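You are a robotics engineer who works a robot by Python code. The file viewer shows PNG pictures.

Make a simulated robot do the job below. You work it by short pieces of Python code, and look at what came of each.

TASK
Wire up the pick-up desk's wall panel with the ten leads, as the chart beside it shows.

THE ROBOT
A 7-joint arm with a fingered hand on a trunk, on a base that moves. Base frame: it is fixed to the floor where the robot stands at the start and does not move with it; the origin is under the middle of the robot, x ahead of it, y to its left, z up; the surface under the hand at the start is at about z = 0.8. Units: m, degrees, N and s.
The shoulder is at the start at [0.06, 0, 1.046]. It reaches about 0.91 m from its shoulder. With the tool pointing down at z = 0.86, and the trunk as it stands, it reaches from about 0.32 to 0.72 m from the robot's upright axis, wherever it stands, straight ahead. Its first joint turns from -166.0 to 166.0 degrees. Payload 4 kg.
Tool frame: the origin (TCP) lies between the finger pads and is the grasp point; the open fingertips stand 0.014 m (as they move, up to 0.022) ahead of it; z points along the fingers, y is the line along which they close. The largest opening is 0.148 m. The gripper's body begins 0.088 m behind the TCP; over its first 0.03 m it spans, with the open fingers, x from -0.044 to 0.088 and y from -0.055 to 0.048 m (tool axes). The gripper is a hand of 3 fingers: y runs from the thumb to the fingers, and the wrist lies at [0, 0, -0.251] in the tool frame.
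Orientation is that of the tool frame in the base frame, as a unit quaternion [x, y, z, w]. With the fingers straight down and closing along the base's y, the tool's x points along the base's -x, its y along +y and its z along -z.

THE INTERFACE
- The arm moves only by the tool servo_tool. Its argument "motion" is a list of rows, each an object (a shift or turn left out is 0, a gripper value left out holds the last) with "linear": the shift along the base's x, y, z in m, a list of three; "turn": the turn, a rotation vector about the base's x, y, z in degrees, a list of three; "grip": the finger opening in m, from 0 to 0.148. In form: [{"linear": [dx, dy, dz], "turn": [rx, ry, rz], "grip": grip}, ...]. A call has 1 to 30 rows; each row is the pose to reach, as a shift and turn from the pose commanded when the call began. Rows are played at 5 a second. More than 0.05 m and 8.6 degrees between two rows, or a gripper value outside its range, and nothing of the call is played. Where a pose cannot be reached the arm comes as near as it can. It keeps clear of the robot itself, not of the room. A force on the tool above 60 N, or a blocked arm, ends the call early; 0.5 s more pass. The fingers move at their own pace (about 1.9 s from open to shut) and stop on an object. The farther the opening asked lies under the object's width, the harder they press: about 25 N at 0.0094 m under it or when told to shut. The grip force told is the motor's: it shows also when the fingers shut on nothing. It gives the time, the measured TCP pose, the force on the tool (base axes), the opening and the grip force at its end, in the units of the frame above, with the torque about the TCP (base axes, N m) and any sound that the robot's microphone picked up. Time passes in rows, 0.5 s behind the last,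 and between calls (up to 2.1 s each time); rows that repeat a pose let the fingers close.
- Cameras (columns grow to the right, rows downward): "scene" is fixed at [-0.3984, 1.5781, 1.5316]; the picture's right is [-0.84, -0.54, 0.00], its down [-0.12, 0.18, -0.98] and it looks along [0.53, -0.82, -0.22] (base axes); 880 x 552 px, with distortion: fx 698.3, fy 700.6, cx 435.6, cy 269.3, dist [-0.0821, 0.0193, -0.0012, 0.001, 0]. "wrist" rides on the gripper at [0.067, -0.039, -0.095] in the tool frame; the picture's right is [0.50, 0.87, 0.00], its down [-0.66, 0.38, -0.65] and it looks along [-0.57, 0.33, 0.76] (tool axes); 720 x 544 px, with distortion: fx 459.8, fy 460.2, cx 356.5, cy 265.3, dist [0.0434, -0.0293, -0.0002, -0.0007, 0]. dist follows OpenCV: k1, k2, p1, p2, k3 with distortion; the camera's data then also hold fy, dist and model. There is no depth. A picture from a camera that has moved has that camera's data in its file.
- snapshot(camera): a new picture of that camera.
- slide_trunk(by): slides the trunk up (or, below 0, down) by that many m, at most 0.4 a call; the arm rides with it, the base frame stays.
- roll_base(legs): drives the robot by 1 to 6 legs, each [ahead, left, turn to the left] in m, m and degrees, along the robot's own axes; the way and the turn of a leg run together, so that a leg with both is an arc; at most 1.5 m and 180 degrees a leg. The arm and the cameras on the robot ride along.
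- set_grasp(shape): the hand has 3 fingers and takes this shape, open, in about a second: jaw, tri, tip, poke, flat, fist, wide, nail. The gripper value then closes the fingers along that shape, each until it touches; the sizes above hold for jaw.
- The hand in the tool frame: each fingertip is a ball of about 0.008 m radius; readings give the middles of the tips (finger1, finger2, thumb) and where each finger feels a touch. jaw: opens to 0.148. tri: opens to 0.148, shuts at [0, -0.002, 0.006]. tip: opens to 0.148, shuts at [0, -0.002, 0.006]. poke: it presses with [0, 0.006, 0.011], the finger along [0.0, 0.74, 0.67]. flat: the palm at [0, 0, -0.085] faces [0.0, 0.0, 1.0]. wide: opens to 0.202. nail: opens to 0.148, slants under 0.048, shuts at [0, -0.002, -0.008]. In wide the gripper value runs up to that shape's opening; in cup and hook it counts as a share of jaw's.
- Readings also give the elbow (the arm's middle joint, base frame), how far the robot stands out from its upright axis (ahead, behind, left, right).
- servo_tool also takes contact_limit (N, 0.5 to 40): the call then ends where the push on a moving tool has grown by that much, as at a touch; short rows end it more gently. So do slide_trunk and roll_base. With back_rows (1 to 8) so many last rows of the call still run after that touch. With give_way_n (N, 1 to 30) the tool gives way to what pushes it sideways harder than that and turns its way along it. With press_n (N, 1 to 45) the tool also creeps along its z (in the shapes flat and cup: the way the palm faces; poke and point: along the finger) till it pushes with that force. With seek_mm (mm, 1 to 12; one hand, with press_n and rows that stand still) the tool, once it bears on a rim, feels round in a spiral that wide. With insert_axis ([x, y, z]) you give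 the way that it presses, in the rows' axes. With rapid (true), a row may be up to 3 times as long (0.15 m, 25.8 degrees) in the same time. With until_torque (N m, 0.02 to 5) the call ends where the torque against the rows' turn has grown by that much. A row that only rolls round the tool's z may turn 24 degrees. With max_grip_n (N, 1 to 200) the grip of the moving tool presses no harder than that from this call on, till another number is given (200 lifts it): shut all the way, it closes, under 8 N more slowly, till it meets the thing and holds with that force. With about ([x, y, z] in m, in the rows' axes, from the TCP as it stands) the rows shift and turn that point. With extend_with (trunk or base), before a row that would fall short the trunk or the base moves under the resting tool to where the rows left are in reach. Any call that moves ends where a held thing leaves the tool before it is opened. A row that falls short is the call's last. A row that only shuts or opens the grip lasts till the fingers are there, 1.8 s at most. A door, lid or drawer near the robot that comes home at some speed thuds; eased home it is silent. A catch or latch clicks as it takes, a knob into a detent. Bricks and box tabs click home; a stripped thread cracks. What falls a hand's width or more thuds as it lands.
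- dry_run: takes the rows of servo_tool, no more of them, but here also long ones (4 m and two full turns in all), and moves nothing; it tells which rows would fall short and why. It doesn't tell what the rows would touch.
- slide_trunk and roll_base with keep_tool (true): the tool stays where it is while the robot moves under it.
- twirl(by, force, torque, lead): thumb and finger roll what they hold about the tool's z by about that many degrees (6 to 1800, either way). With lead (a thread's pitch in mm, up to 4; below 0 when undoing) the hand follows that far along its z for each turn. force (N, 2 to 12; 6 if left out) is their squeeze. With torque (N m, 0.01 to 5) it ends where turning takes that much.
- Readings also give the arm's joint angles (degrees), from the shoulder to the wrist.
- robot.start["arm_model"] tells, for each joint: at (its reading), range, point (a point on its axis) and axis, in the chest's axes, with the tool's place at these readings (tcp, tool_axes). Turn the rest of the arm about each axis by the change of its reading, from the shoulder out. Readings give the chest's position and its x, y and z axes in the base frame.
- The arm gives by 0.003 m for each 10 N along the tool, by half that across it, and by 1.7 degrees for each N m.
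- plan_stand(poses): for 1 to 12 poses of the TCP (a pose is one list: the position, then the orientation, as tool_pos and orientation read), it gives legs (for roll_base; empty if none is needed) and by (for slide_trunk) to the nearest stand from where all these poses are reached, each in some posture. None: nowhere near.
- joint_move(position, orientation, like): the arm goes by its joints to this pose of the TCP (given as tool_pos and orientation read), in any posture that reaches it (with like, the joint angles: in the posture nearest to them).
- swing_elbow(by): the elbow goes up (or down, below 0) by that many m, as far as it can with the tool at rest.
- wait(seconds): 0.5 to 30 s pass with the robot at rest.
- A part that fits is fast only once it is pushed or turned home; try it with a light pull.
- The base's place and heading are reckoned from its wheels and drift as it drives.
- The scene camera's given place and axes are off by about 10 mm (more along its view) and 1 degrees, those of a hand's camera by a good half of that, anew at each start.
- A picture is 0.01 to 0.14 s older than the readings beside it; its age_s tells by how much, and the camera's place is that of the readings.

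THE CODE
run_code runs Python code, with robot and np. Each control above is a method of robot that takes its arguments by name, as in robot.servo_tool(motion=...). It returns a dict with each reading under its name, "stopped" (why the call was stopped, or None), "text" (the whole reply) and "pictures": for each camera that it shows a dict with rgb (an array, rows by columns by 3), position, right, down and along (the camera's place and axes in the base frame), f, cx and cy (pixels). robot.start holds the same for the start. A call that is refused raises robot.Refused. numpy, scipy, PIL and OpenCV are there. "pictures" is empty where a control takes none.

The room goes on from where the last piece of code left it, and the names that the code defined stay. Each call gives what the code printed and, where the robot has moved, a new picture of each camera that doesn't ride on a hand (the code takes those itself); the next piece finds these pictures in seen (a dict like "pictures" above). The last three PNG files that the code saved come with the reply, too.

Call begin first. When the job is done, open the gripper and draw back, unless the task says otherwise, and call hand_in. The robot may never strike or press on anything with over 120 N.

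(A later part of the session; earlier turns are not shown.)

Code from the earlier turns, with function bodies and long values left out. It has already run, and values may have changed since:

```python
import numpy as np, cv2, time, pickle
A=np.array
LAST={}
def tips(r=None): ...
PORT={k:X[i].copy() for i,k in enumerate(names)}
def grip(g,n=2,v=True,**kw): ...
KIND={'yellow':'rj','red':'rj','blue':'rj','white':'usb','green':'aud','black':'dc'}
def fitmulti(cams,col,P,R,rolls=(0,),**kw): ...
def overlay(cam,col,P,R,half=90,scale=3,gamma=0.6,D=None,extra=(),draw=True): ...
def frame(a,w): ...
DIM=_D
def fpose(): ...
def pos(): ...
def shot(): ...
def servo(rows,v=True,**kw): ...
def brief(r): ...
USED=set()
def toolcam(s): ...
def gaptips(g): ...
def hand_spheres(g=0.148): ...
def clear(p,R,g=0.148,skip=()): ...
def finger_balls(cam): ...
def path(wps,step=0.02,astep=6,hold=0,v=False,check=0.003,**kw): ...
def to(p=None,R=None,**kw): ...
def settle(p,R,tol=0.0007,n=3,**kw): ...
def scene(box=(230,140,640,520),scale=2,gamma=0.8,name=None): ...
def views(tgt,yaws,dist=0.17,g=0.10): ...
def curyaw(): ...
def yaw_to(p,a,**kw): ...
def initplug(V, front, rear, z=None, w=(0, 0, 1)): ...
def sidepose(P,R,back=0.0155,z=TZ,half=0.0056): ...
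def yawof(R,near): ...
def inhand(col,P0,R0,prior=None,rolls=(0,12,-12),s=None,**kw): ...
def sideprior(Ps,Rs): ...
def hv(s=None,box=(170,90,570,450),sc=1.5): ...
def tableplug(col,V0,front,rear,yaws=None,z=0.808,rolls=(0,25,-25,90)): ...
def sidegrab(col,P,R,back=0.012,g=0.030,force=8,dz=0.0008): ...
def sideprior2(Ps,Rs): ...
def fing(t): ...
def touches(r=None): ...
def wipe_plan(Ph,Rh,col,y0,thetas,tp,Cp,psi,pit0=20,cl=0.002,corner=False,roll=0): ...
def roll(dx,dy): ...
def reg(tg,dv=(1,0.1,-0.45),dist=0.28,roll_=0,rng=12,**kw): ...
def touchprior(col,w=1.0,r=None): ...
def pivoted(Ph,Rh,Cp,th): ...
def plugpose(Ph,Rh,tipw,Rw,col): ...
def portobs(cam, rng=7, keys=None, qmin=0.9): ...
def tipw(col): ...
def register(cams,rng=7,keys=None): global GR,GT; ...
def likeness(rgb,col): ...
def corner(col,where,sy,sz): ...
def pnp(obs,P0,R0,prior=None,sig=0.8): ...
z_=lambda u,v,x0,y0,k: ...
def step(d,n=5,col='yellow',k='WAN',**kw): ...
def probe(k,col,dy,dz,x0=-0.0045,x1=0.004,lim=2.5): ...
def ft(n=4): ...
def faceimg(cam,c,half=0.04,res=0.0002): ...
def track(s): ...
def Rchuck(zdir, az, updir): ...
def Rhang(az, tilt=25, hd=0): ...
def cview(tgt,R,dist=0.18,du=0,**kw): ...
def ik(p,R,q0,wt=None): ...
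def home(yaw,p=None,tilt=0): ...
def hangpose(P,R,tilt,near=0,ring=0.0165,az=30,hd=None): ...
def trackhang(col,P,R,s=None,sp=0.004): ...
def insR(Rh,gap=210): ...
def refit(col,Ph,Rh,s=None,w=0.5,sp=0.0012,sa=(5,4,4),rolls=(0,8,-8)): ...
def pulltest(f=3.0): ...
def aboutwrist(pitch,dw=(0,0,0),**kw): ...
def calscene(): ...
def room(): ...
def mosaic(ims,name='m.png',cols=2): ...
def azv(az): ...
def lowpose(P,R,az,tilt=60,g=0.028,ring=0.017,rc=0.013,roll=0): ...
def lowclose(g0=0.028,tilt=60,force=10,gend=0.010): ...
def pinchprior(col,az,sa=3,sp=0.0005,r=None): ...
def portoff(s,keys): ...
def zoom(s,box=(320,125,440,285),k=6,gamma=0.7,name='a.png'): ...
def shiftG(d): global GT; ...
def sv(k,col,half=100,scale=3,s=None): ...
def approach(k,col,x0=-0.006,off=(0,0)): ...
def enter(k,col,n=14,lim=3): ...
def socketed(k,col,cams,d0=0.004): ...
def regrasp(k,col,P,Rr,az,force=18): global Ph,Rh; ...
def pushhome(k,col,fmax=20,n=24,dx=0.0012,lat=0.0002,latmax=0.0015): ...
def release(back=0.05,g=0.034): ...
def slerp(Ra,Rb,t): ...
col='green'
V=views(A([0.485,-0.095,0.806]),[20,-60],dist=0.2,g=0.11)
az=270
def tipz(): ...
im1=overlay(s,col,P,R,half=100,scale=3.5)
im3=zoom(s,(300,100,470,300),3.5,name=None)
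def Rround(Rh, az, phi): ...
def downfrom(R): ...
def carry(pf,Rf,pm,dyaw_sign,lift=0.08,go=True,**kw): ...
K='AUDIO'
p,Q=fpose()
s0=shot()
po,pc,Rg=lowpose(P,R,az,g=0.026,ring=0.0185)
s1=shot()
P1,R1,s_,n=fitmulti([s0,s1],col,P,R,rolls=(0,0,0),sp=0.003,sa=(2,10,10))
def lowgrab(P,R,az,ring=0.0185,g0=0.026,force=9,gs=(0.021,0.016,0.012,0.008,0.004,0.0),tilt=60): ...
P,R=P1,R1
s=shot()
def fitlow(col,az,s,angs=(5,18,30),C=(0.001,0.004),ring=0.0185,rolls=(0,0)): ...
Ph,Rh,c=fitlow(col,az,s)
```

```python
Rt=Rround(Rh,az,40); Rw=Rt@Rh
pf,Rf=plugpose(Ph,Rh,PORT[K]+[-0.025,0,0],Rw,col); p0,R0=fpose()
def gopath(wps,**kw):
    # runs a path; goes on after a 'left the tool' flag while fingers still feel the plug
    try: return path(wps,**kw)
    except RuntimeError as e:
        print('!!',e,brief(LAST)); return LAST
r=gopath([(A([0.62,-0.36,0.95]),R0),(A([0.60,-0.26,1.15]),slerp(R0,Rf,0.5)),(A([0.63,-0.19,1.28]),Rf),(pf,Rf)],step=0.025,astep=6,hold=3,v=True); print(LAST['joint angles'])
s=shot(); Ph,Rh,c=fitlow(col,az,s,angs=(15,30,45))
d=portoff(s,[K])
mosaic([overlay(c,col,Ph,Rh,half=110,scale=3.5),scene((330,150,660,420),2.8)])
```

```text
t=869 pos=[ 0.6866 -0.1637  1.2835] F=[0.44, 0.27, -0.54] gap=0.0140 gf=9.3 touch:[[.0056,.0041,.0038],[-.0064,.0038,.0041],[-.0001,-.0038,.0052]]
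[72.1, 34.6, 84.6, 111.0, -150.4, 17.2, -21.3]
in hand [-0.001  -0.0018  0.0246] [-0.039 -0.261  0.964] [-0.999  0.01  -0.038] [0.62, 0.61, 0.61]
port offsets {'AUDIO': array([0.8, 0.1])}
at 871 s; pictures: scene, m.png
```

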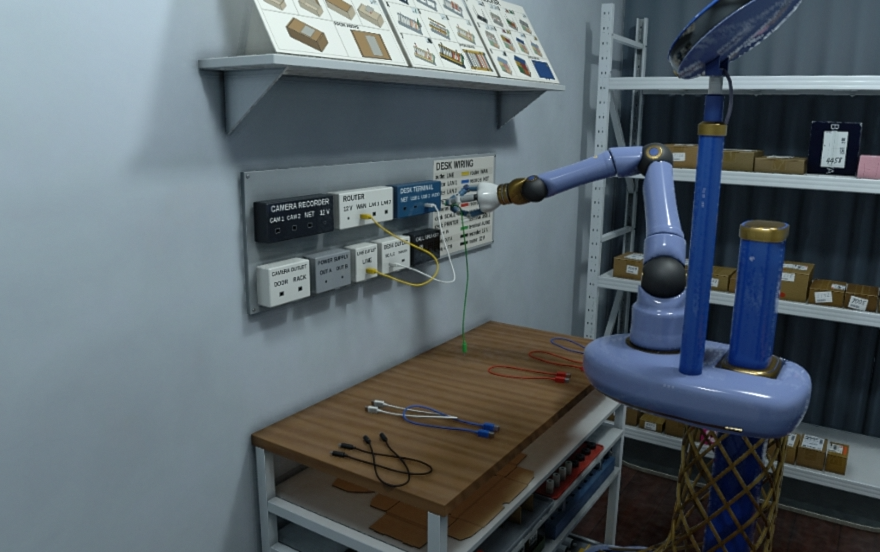

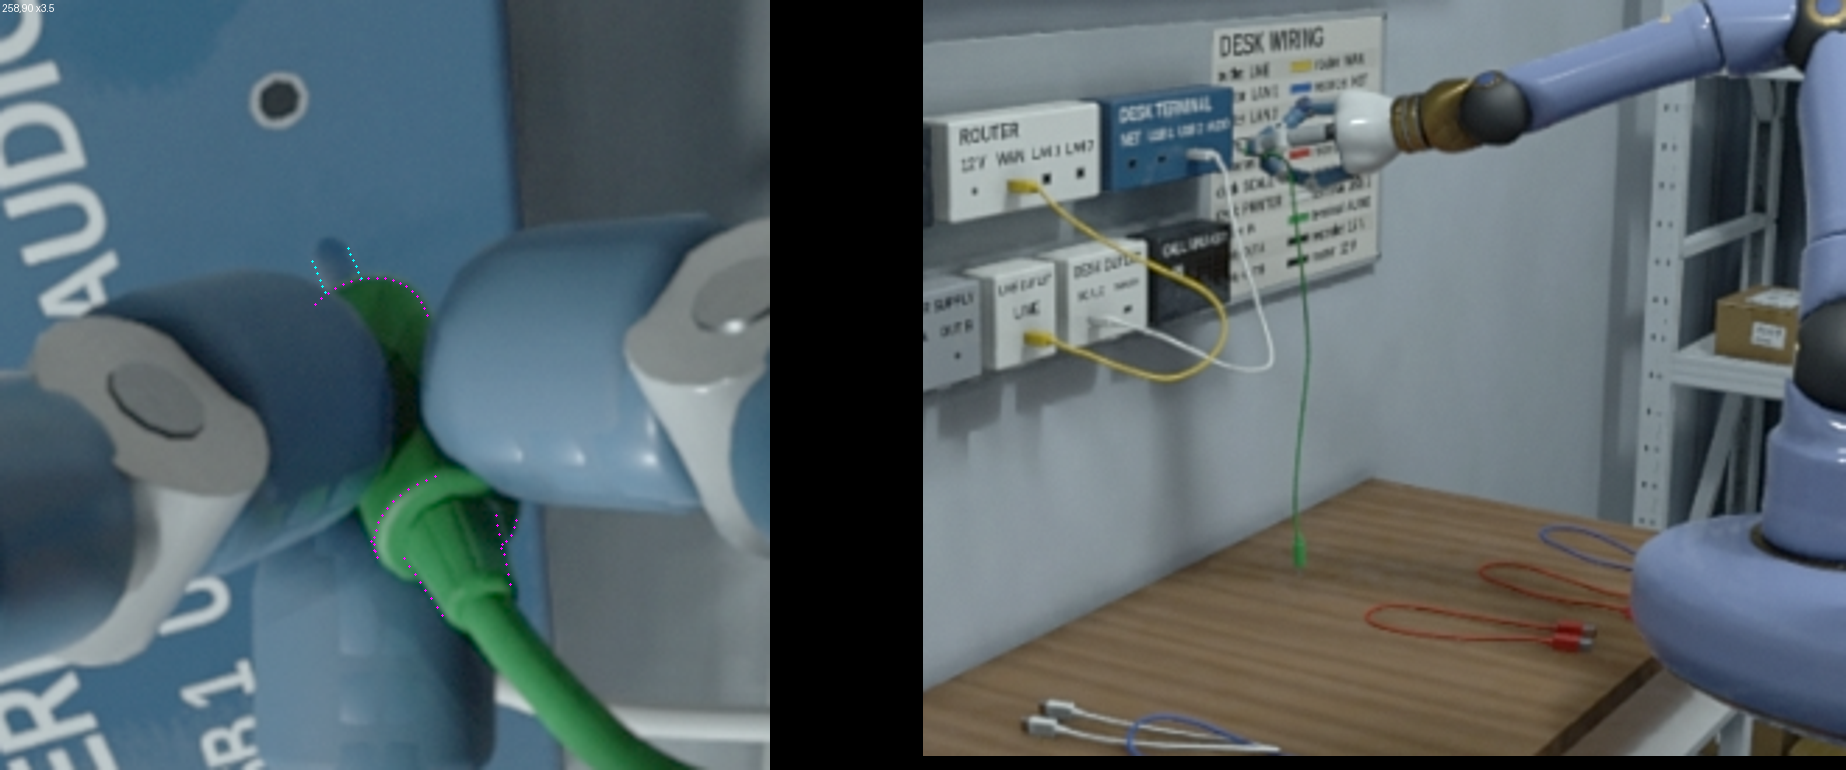

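```python
shiftG(d[K])
Rt=Rround(Rh,az,40); Rw=Rt@Rh
approach(K,col,x0=-0.007)
s=shot(); im1=sv(K,col,s=s,half=70,scale=5)
t=enter(K,col,n=14,lim=2.5)
s=shot(); im2=sv(K,col,s=s,half=70,scale=5)
mosaic([im1,im2])
```

```text
tip-port [-7.4  1.3  0.5]
t=881 pos=[ 0.7134 -0.1631  1.2824] F=[-0.2, 0.2, 0.2] gap=0.0147 gf=9.2 STOPPED: stopped in row 14: the force on the tool changed by as much as was asked touch:[[.005,.0049,.0039],[-.0065,.0038,.0033],[-.0005,-.0037,.0049]]
tip-port [ 3.6  2.5 -0.3]
at 881 s; pictures: scene, m.png
```

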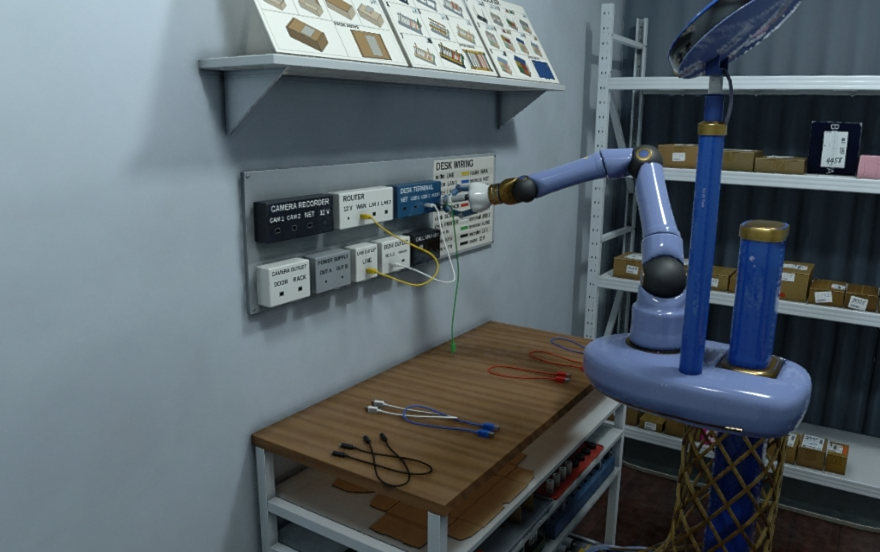

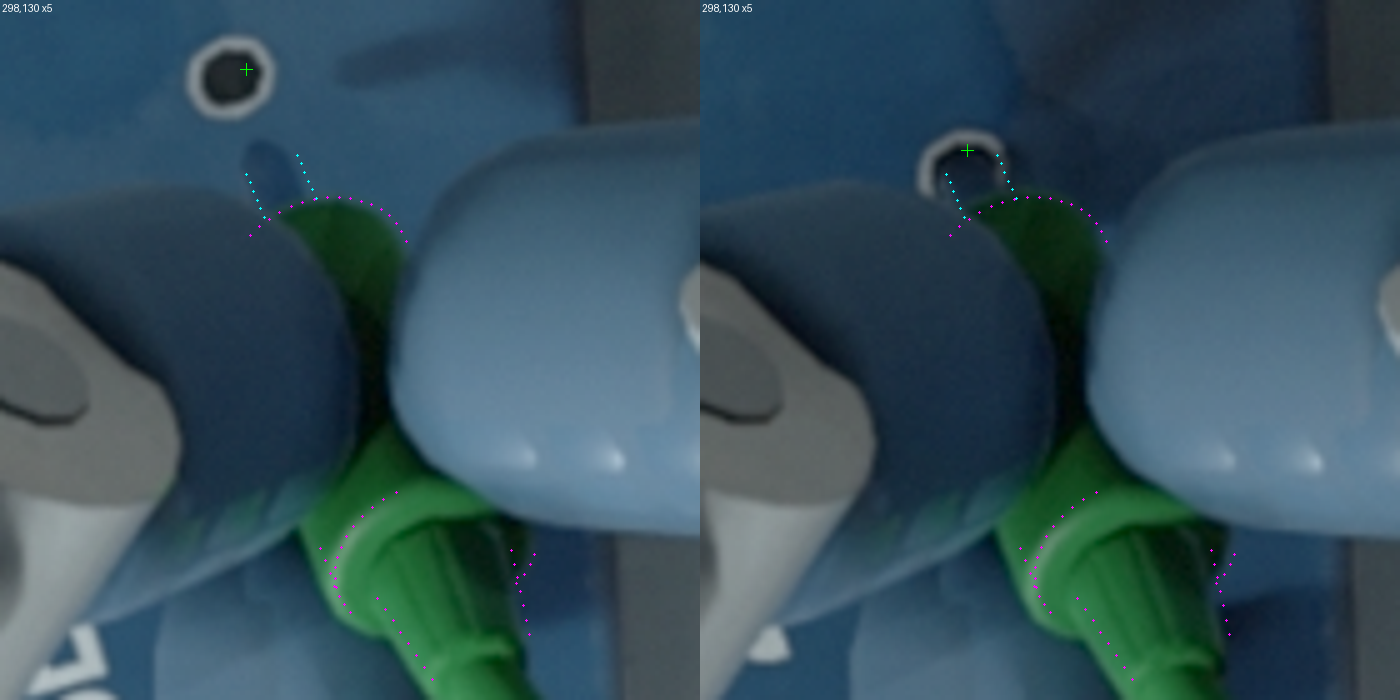

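```python
pushhome(K,col,fmax=6,n=9,dx=0.0012)
s=shot(); im2=sv(K,col,s=s,half=70,scale=5); mosaic([im2,scene((400,170,500,250),8)])
```

```text
3.2:2(-0.0,-0.5) | 4.6:4(-0.5,-0.7) | 6.1:3(-0.3,-0.6) | 7.7:3(-0.3,-0.3) | 8.0:4(0.1,-0.6) | 8.6:6(0.1,-0.5) | 10.0:7(-0.3,-0.7)
t=889 pos=[ 0.7199 -0.1649  1.2834] F=[-7.28, -0.3, -0.7] gap=0.0149 gf=8.9 touch:[[.0061,.004,.004],[-.006,.0038,.004],[.0002,-.0031,.0047]]
at 889 s; pictures: scene, m.png
```

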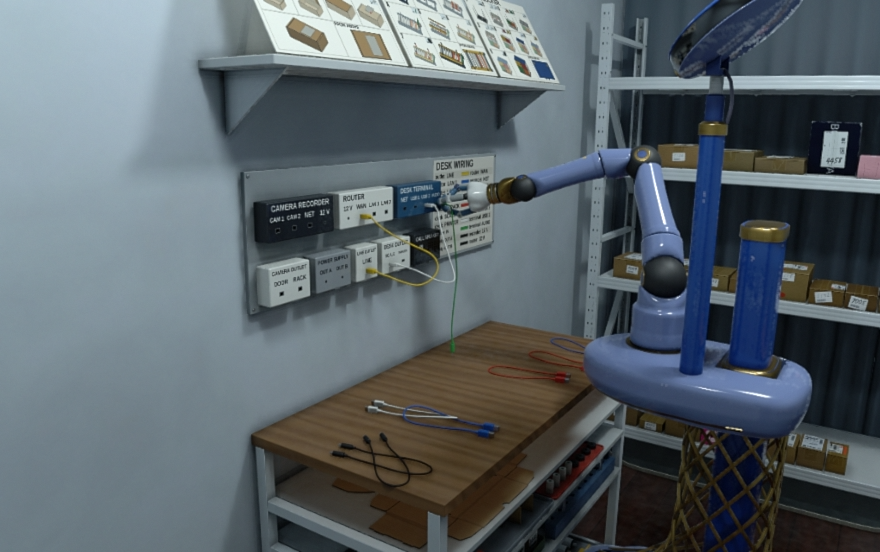

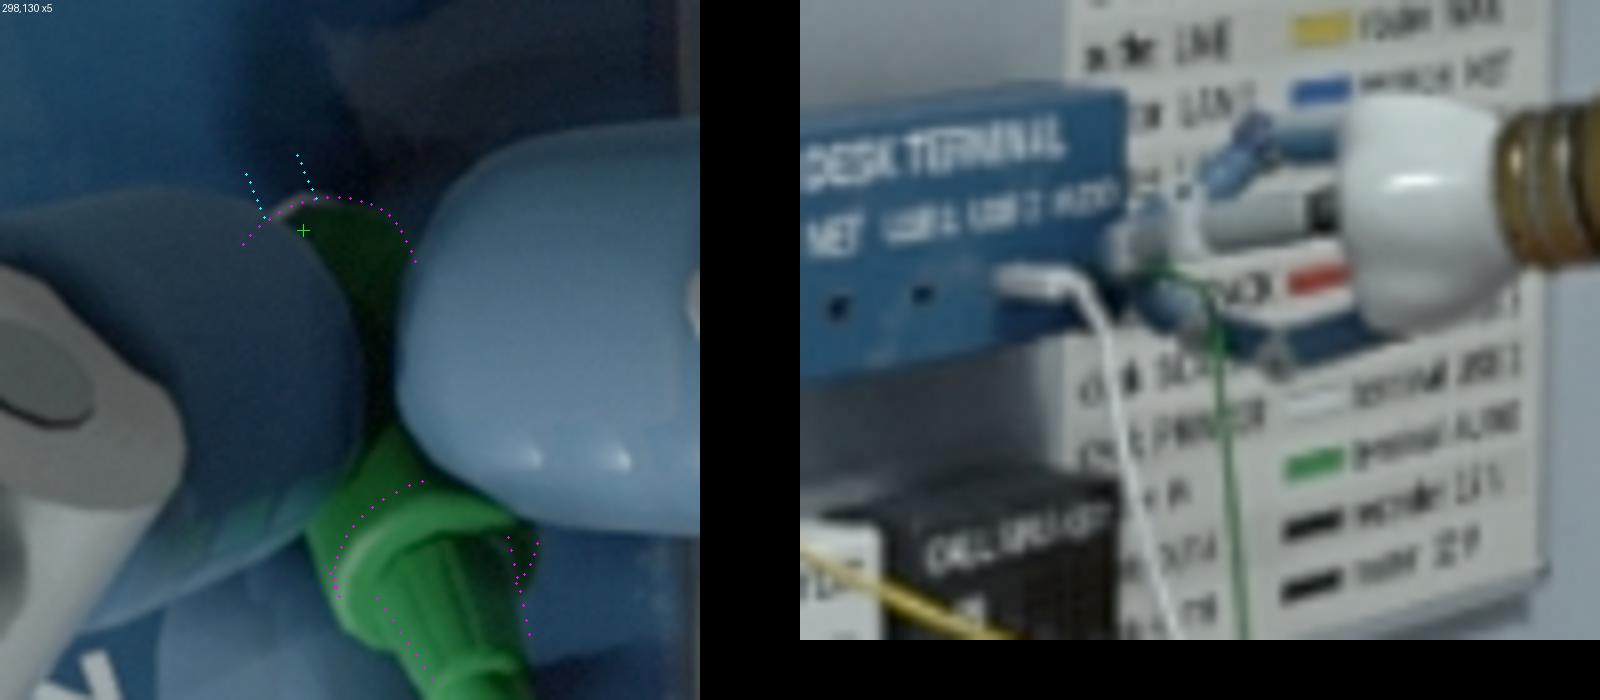

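```python
grip(0,n=1,max_grip_n=14)
def pushhome(k,col,fmax=20,n=24,dx=0.0012,lat=0.0002,latmax=0.0015,over=6,fend=11):
    snapd=False; log=[]; F=np.zeros(3); after=0; acc=np.zeros(2); g0=LAST['finger_gap']
    for i in range(n):
        l=np.clip(np.where(abs(F[1:])>1.2,F[1:],0)*lat,-0.0005,0.0005); l=np.clip(acc+l,-latmax,latmax)-acc; acc+=l
        r=servo([{'linear':[dx,l[0],l[1]]}]*3,v=False); F=A(r.get('mean force',r['contact_force'])); t=(tipw(col)-PORT[k])*1000
        h=[l for l in r['text'].split('\n') if l.startswith('heard')]
        log.append('%.1f:%.0f(%.1f,%.1f)%s'%(t[0],-F[0],F[1],F[2],' '+h[0] if h else ''))
        if h and ('snap' in h[0] or 'click' in h[0]): snapd=True
        if snapd:
            after+=1
            if (F[0]<-fend and after>1) or after>4: break
        if F[0]<-fmax or r['stopped'] or t[0]>DIM[KIND[col]]['T']*1000+over or r['finger_gap']<g0-0.003: break
    print(' | '.join(log)); print(brief(LAST)); return snapd
ok=pushhome(K,col,fmax=14,n=14)
s=shot(); im2=sv(K,col,s=s,half=70,scale=5); mosaic([im2,scene((400,170,500,250),8)])
```

```text
t=890 pos=[ 0.7201 -0.1654  1.2829] F=[-6.91, 0.08, -0.62] gap=0.0154 gf=13.7 touch:[[.006,.0052,.0037],[-.0066,.0043,.003],[.0004,-.0016,.004]]
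10.4:8(-0.5,-0.5) | 10.5:10(-0.6,-0.9) | 10.7:10(-0.8,-1.2) | 13.2:11(-1.1,-0.4) | 13.7:9(-0.8,0.2) heard: snap | 15.3:10(-0.6,-0.5) | 15.8:12(-1.7,-1.6)
t=897 pos=[ 0.7257 -0.164   1.2836] F=[-12.3, -1.71, -1.6] gap=0.0155 gf=14.1 touch:[[.0056,.0038,.0039],[-.0055,.0035,.0039],[.0,-.0032,.0044]]
at 897 s; pictures: scene, m.png
```

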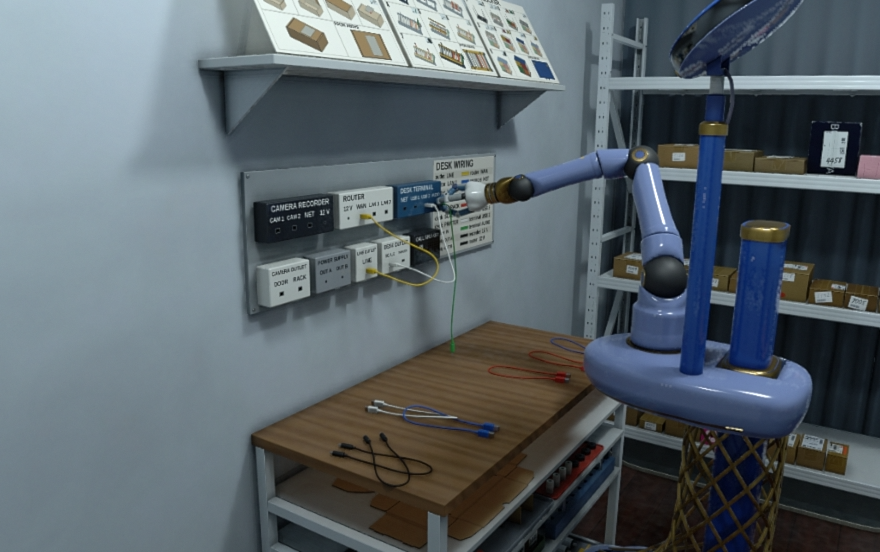

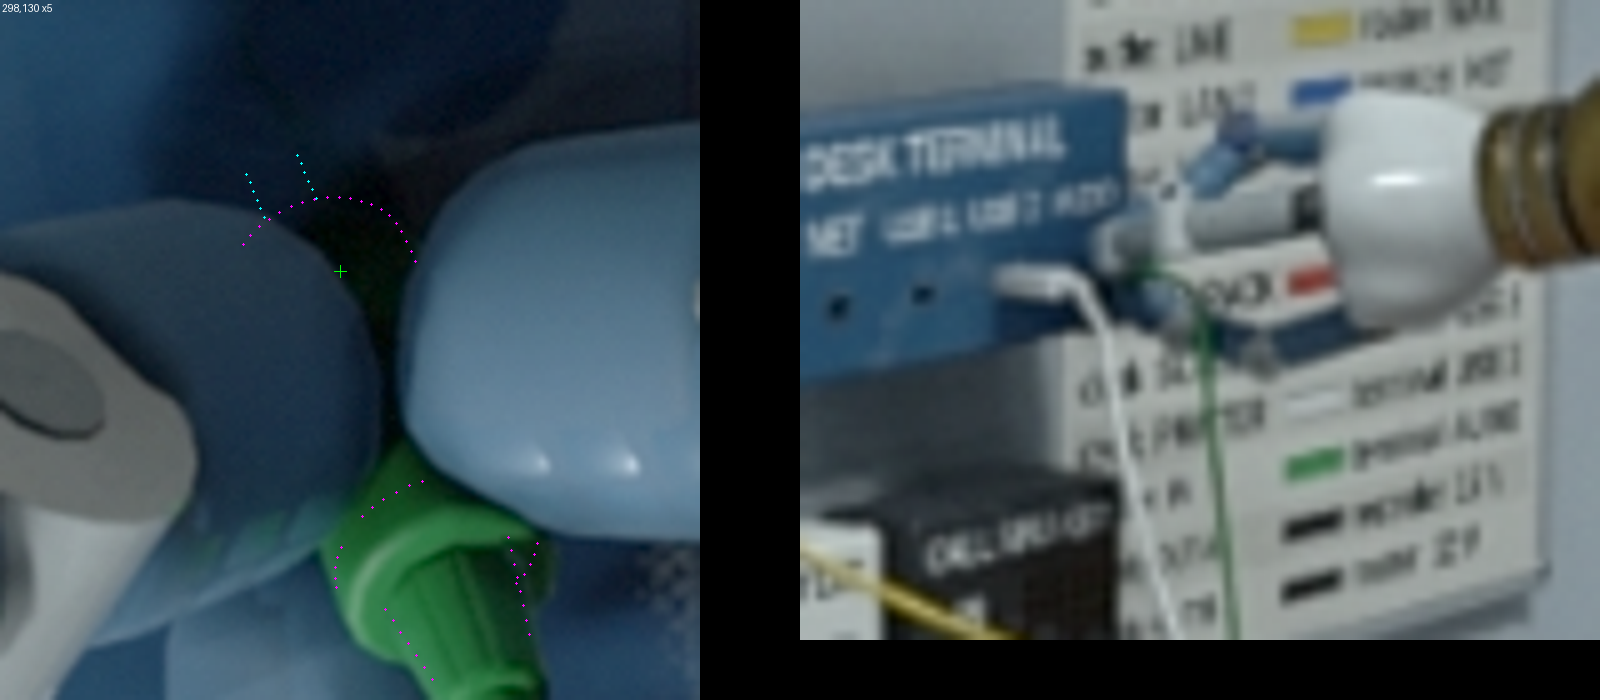

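```python
pulltest(2.0)
r=release(back=0.06,g=0.04); USED.add(K)
s=shot(); Ps,Rs=socketed(K,col,[s])
im1=overlay(s,col,Ps,Rs,half=90,scale=4)
r=to(pos()+[-0.05,0,0],step=0.01,contact_limit=3,v=True)
mosaic([im1,scene((330,150,660,420),2.8)])
```

```text
pull -0.5:-8.4 | -0.9:-2.2 | -0.9:-1.4 | -0.9:0.4 | -2.0:4.0
t=908 pos=[ 0.6642 -0.1643  1.2826] F=[0.7, -0.7, 0.6] gap=0.0400 gf=0.0
AUDIO shoulder-port [-1.2  0.2  0.5] [ 1.   -0.01  0.01]
t=910 pos=[ 0.6146 -0.1637  1.2821] F=[0.6, 0.2, 0.3] gap=0.0400 gf=0.1
at 911 s; pictures: scene, m.png
```

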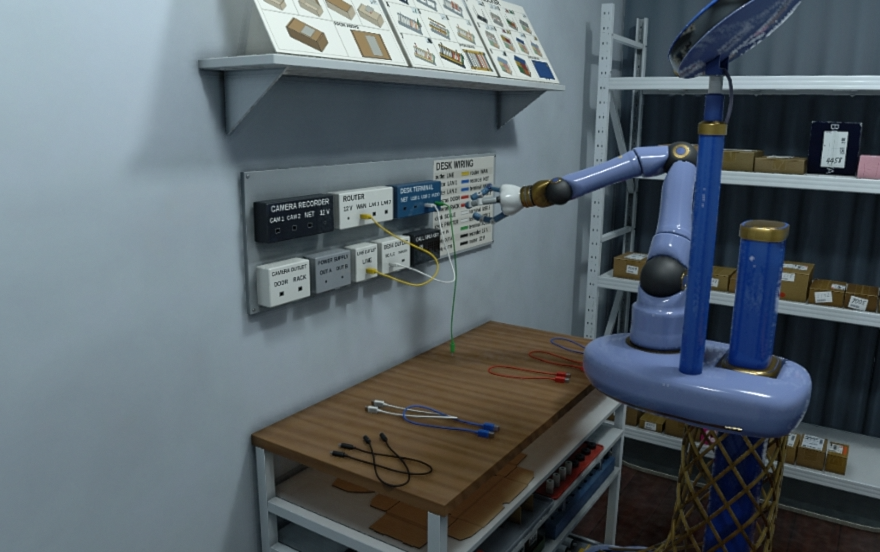

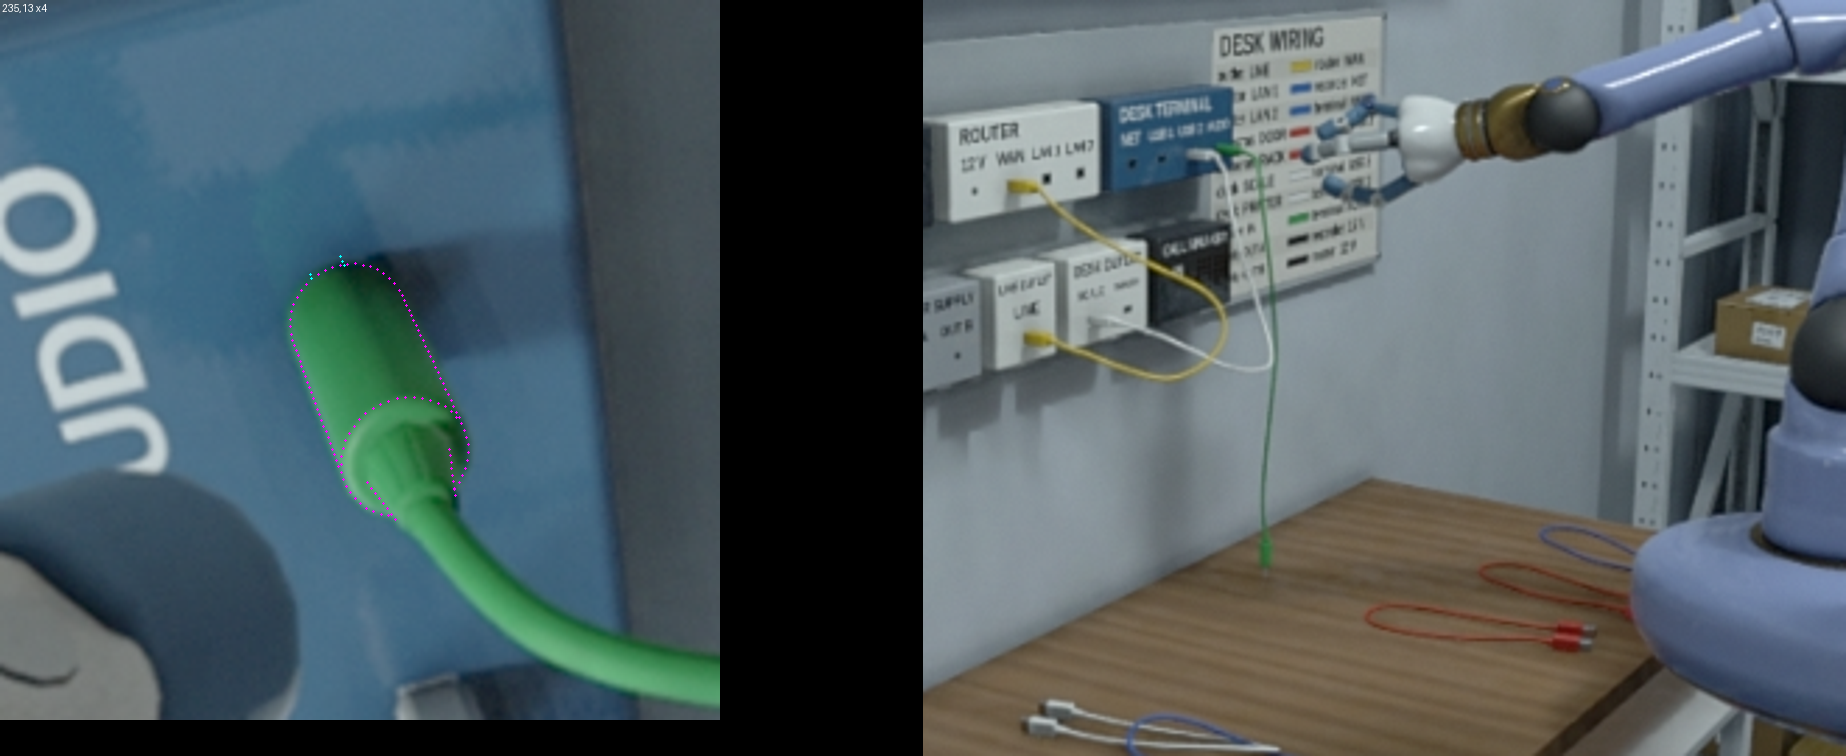

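```python
aboutwrist(45,dw=(0,-0.03,0.02),v=True)
home(30,p=[0.47,-0.2,1.05])
def hangviews(tg,hs=(60,10),dist=0.19):
    return [cview(tg,Rhang(30,35,h),dist,grip=0.09) for h in hs]
V=hangviews(A([0.708,-0.163,0.84]),(65,15))
mosaic([zoom(v,(280,170,460,370),4,name=None) for v in V])
```

```text
t=913 pos=[ 0.5031 -0.1929  1.1469] F=[-0.3, -0.1, 0.0] gap=0.0400 gf=0.1
t=917 pos=[ 0.4707 -0.1992  1.0506] F=[1.1, -0.8, 0.7] gap=0.0399 gf=0.0 [8.7, 16.5, 1.7, 109.5, -0.7, 53.9, -127.4]
Traceback (most recent call last):
  File "code138", line 5, in <module>
    V=hangviews(A([0.708,-0.163,0.84]),(65,15))
  File "code138", line 4, in hangviews
    return [cview(tg,Rhang(30,35,h),dist,grip=0.09) for h in hs]
            ~~~~~^^^^^^^^^^^^^^^^^^^^^^^^^^^^^^^^^^
  File "code70", line 7, in cview
    p=A(tgt)-R@(CAM_T+EX[:3]/1000+CAM_R[:,2]*dist+CAM_R[:,1]*du); to(p,R,hold=2,**{'step':0.03,'astep':8,**kw}); return shot()
                                                                  ~~^^^^^^^^^^^^^^^^^^^^^^^^^^^^^^^^^^^^^^^^^^^
RuntimeError: clearance (0.002, 'wall', 16)
at 917 s; pictures: scene
```

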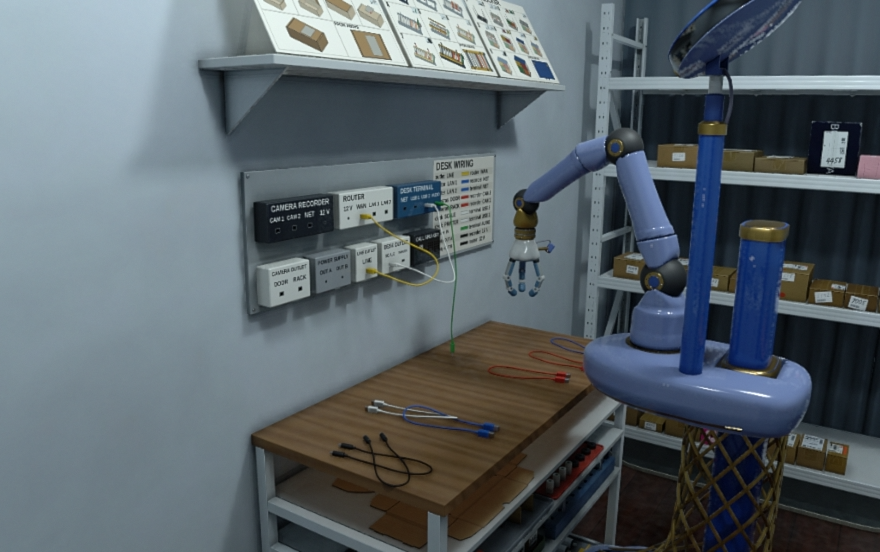

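```python
V=hangviews(A([0.708,-0.163,0.84]),(-10,35))
mosaic([zoom(v,(280,170,460,370),4,name=None) for v in V])
```

```text
at 921 s; pictures: scene, m.png
```

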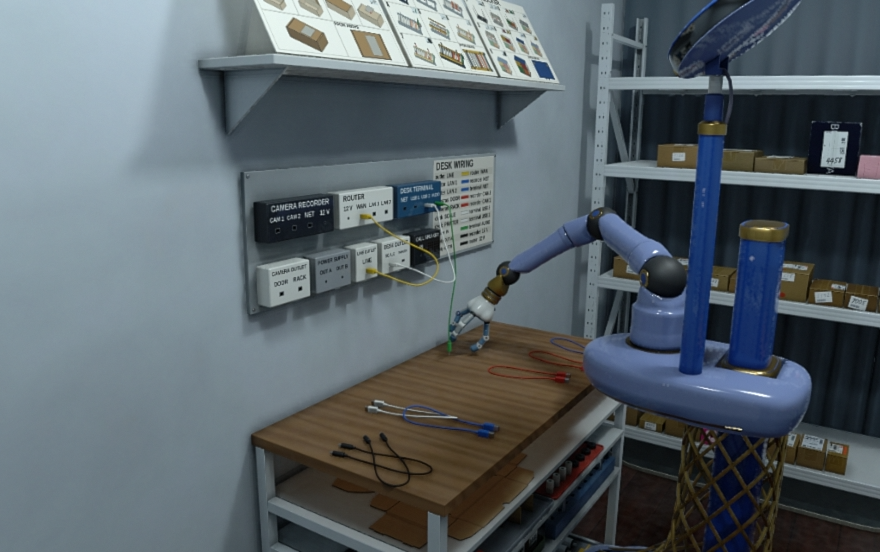

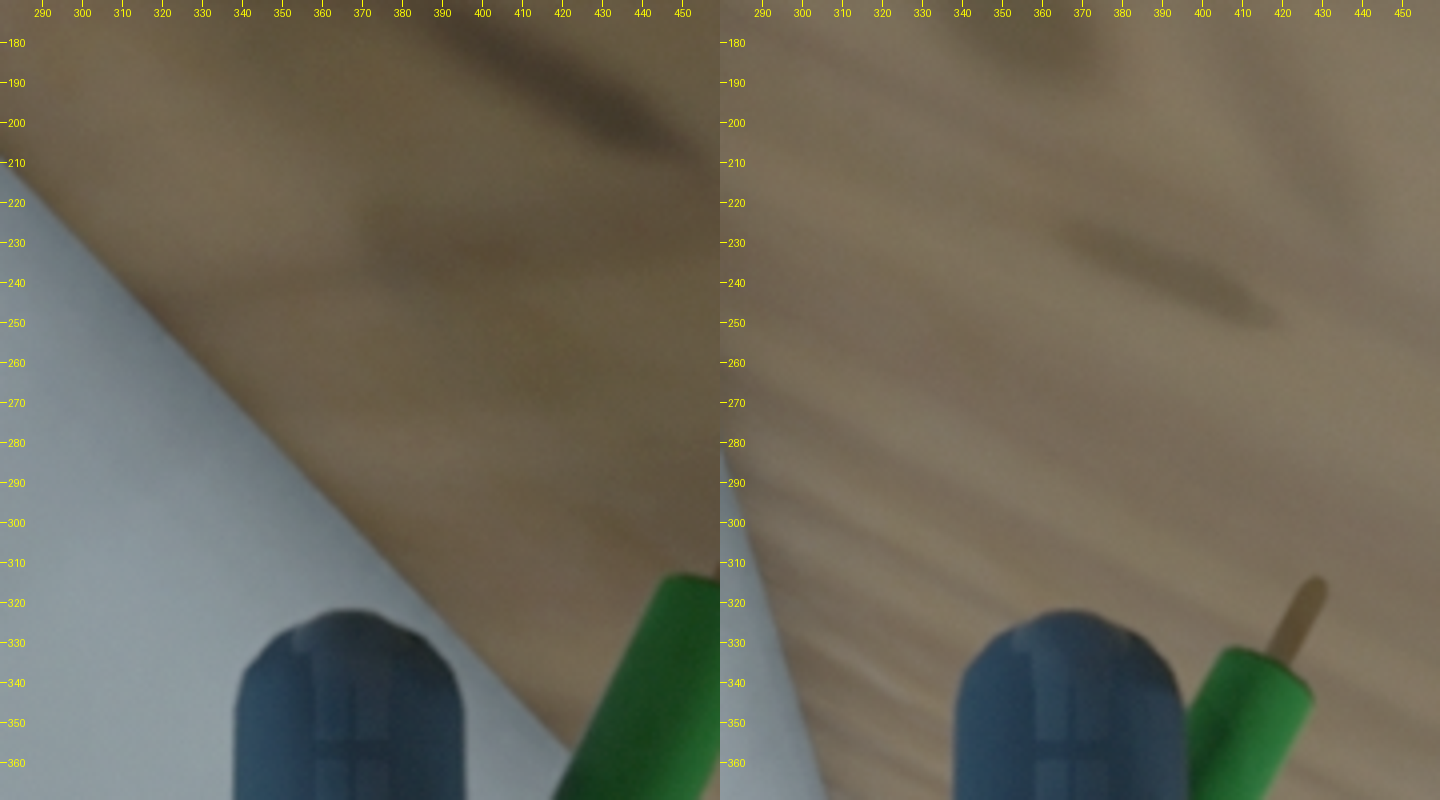

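```python
s=shot()
mosaic([zoom(v,(300,200,600,544),2.5,name=None) for v in V+[s]]+[scene((400,250,540,380),6)])
```

```text
at 921 s; pictures: m.png
```

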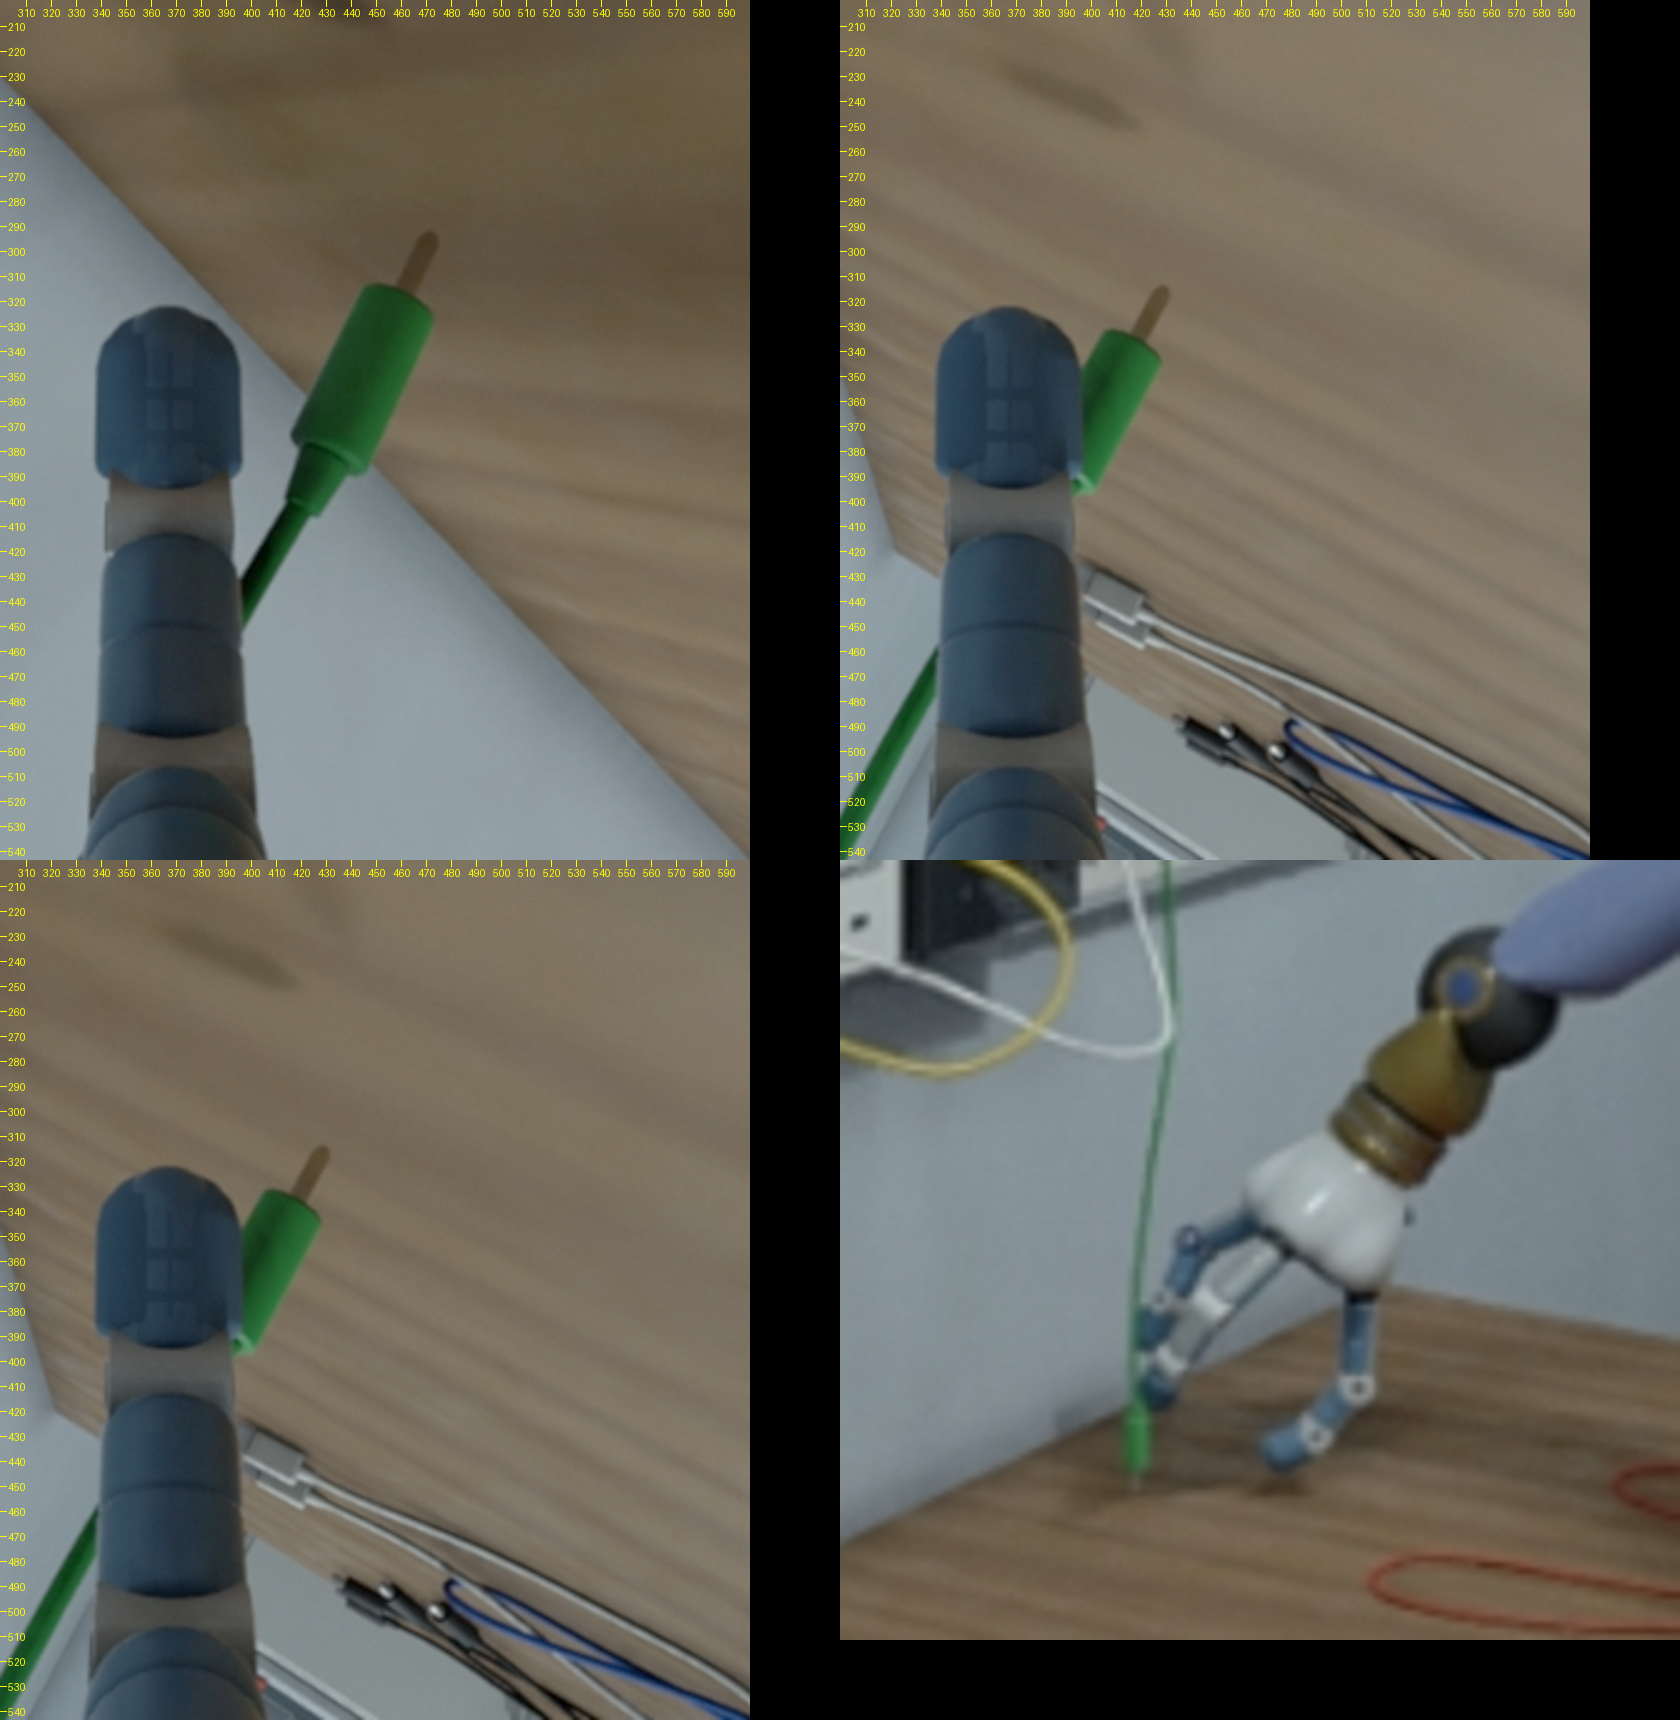

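```python
P,R=initplug(V,[(458,321),(415,339)],[(431,381),(388,389)],w=(0,1,0)); print(P,R[:,0])
P1,R1,s_,n=fitmulti([V[1]],col,P,frame([0,0,-1],[0,1,0]),rolls=(0,0,0),sp=0.004,sa=(2,4,4)); print(P1,R1[:,0],s_/n)
pg,Rg,h=hangpose(P1,R1,26,hd=35); hd=A([np.cos(np.radians(h)),np.sin(np.radians(h)),0])
to(pos()-0.02*hd,hold=0,step=0.01)
to(pg-0.04*hd+[0,0,0.003],Rg,grip=0.05,hold=3,step=0.015)
s1=shot()
P,R,s_,n=fitmulti([V[1],s1],col,P1,R1,rolls=(0,0,0),sp=0.003,sa=(2,4,4)); print(P,R[:,0],s_/n)
mosaic([overlay(v,col,P,R,half=130,scale=2.6) for v in (V[1],s1)])
```

```text
[ 0.6753 -0.1307  0.8423] [-0.005  -0.0539 -0.9985]
[ 0.6746 -0.1336  0.8439] [ 0.002   0.0232 -0.9997] 0.9790333841326629
[ 0.6747 -0.1352  0.8448] [ 0.0076  0.0412 -0.9991] 0.9337856369516127
at 924 s; pictures: scene, m.png
```

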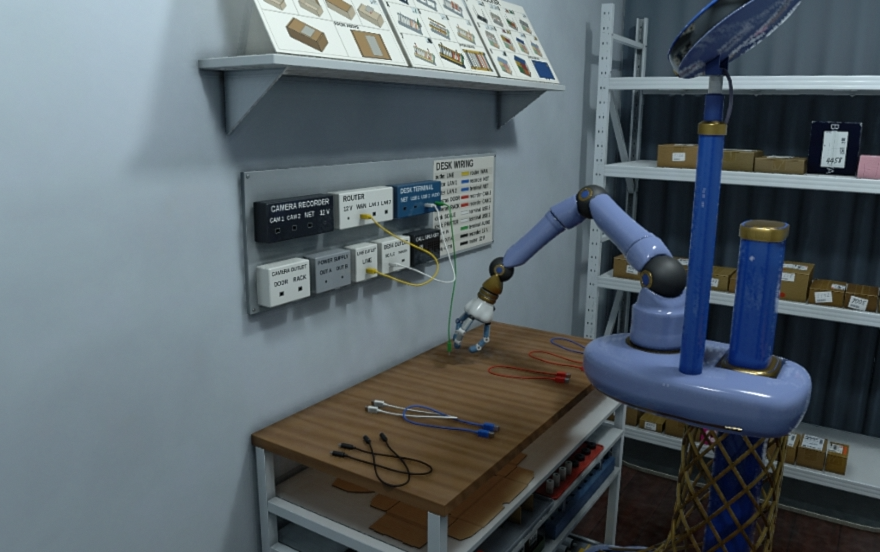

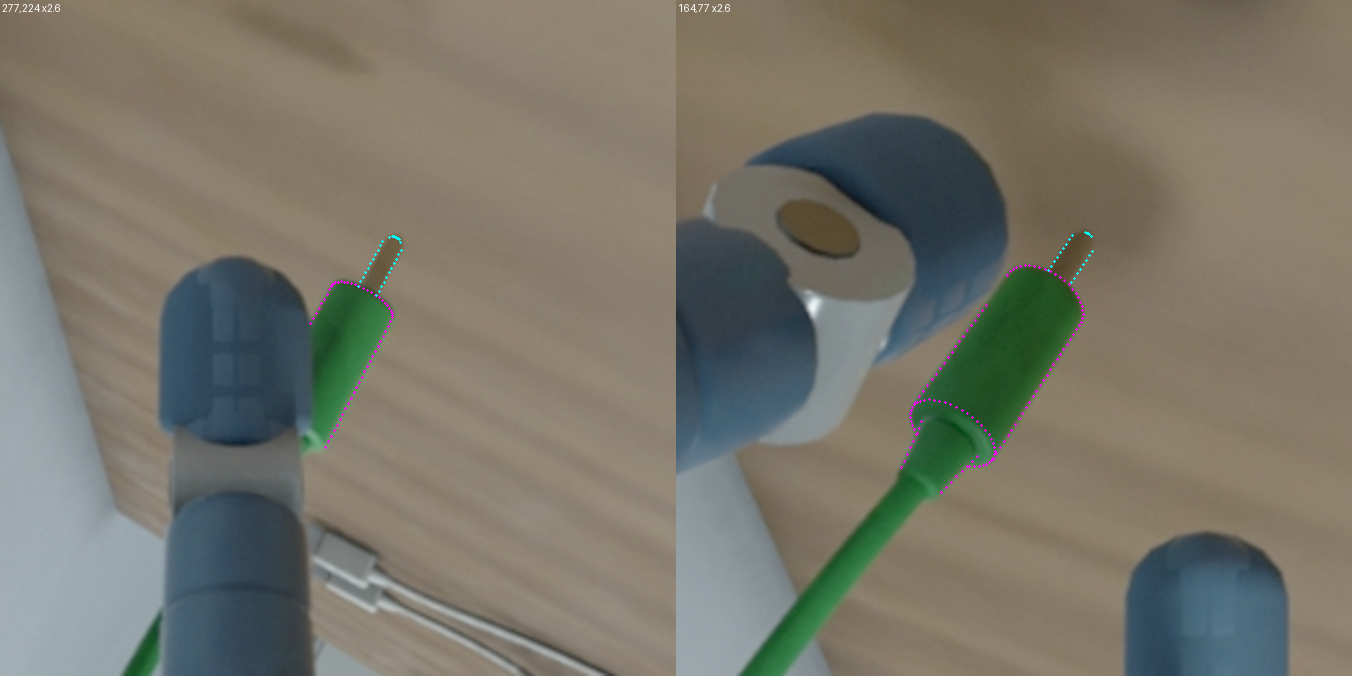

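```python
def hanggrab(col,P,R,hd=None,near=30,ring=0.018,force=12,g=0.04):
    pg,Rg,h=hangpose(P,R,26,hd=hd,near=near,ring=ring)
    to(pg,Rg,step=0.008,hold=2,grip=g); settle(pg,Rg)
    s=shot(); pr=lambda Ps,Rs:((Ps[:,2]-P[2])/0.0008)**2+((1+Rs[:,2,0])*2/np.radians(5)**2)
    P2,R2,s_,n=fitmulti([s],col,P,R,rolls=(0,0),sp=0.003,sa=(3,2,2),prior=pr); print('shift',((P2-P)*1000).round(1),round(s_/n,2)); im=overlay(s,col,P2,R2,half=110,scale=3)
    if 0.001<np.linalg.norm(P2-P)<0.006: pg=pg+(P2-P); to(pg,Rg,hold=1)
    grip(0,n=3,max_grip_n=force); return im
im0=hanggrab(col,P,R,hd=35)
s=shot(); c=toolcam(s)
Ph,Rh,s_,n=fitmulti([c],col,A([0,0,0.023]),frame([0,0,1],[1,0,0]),rolls=(0,0,0),prior=touchprior(col,0.5),sp=0.0015,sa=(2,8,8)); print(Ph,Rh[:,0],s_/n)
mosaic([im0,overlay(c,col,Ph,Rh,half=80,scale=4)])
```

```text
shift [-0.2  0.5 -0.8] 0.99
t=929 pos=[ 0.6734 -0.1376  0.8688] F=[0.13, 0.19, 0.19] gap=0.0085 gf=12.5 touch:[[.0049,.0022,.0074],[-.0048,.0012,.0054],[-.0003,-.007,.0046]]
[0.0028 0.001  0.0235] [0.1504 0.1106 0.9824] 0.7128317802975386
at 929 s; pictures: scene, m.png
```

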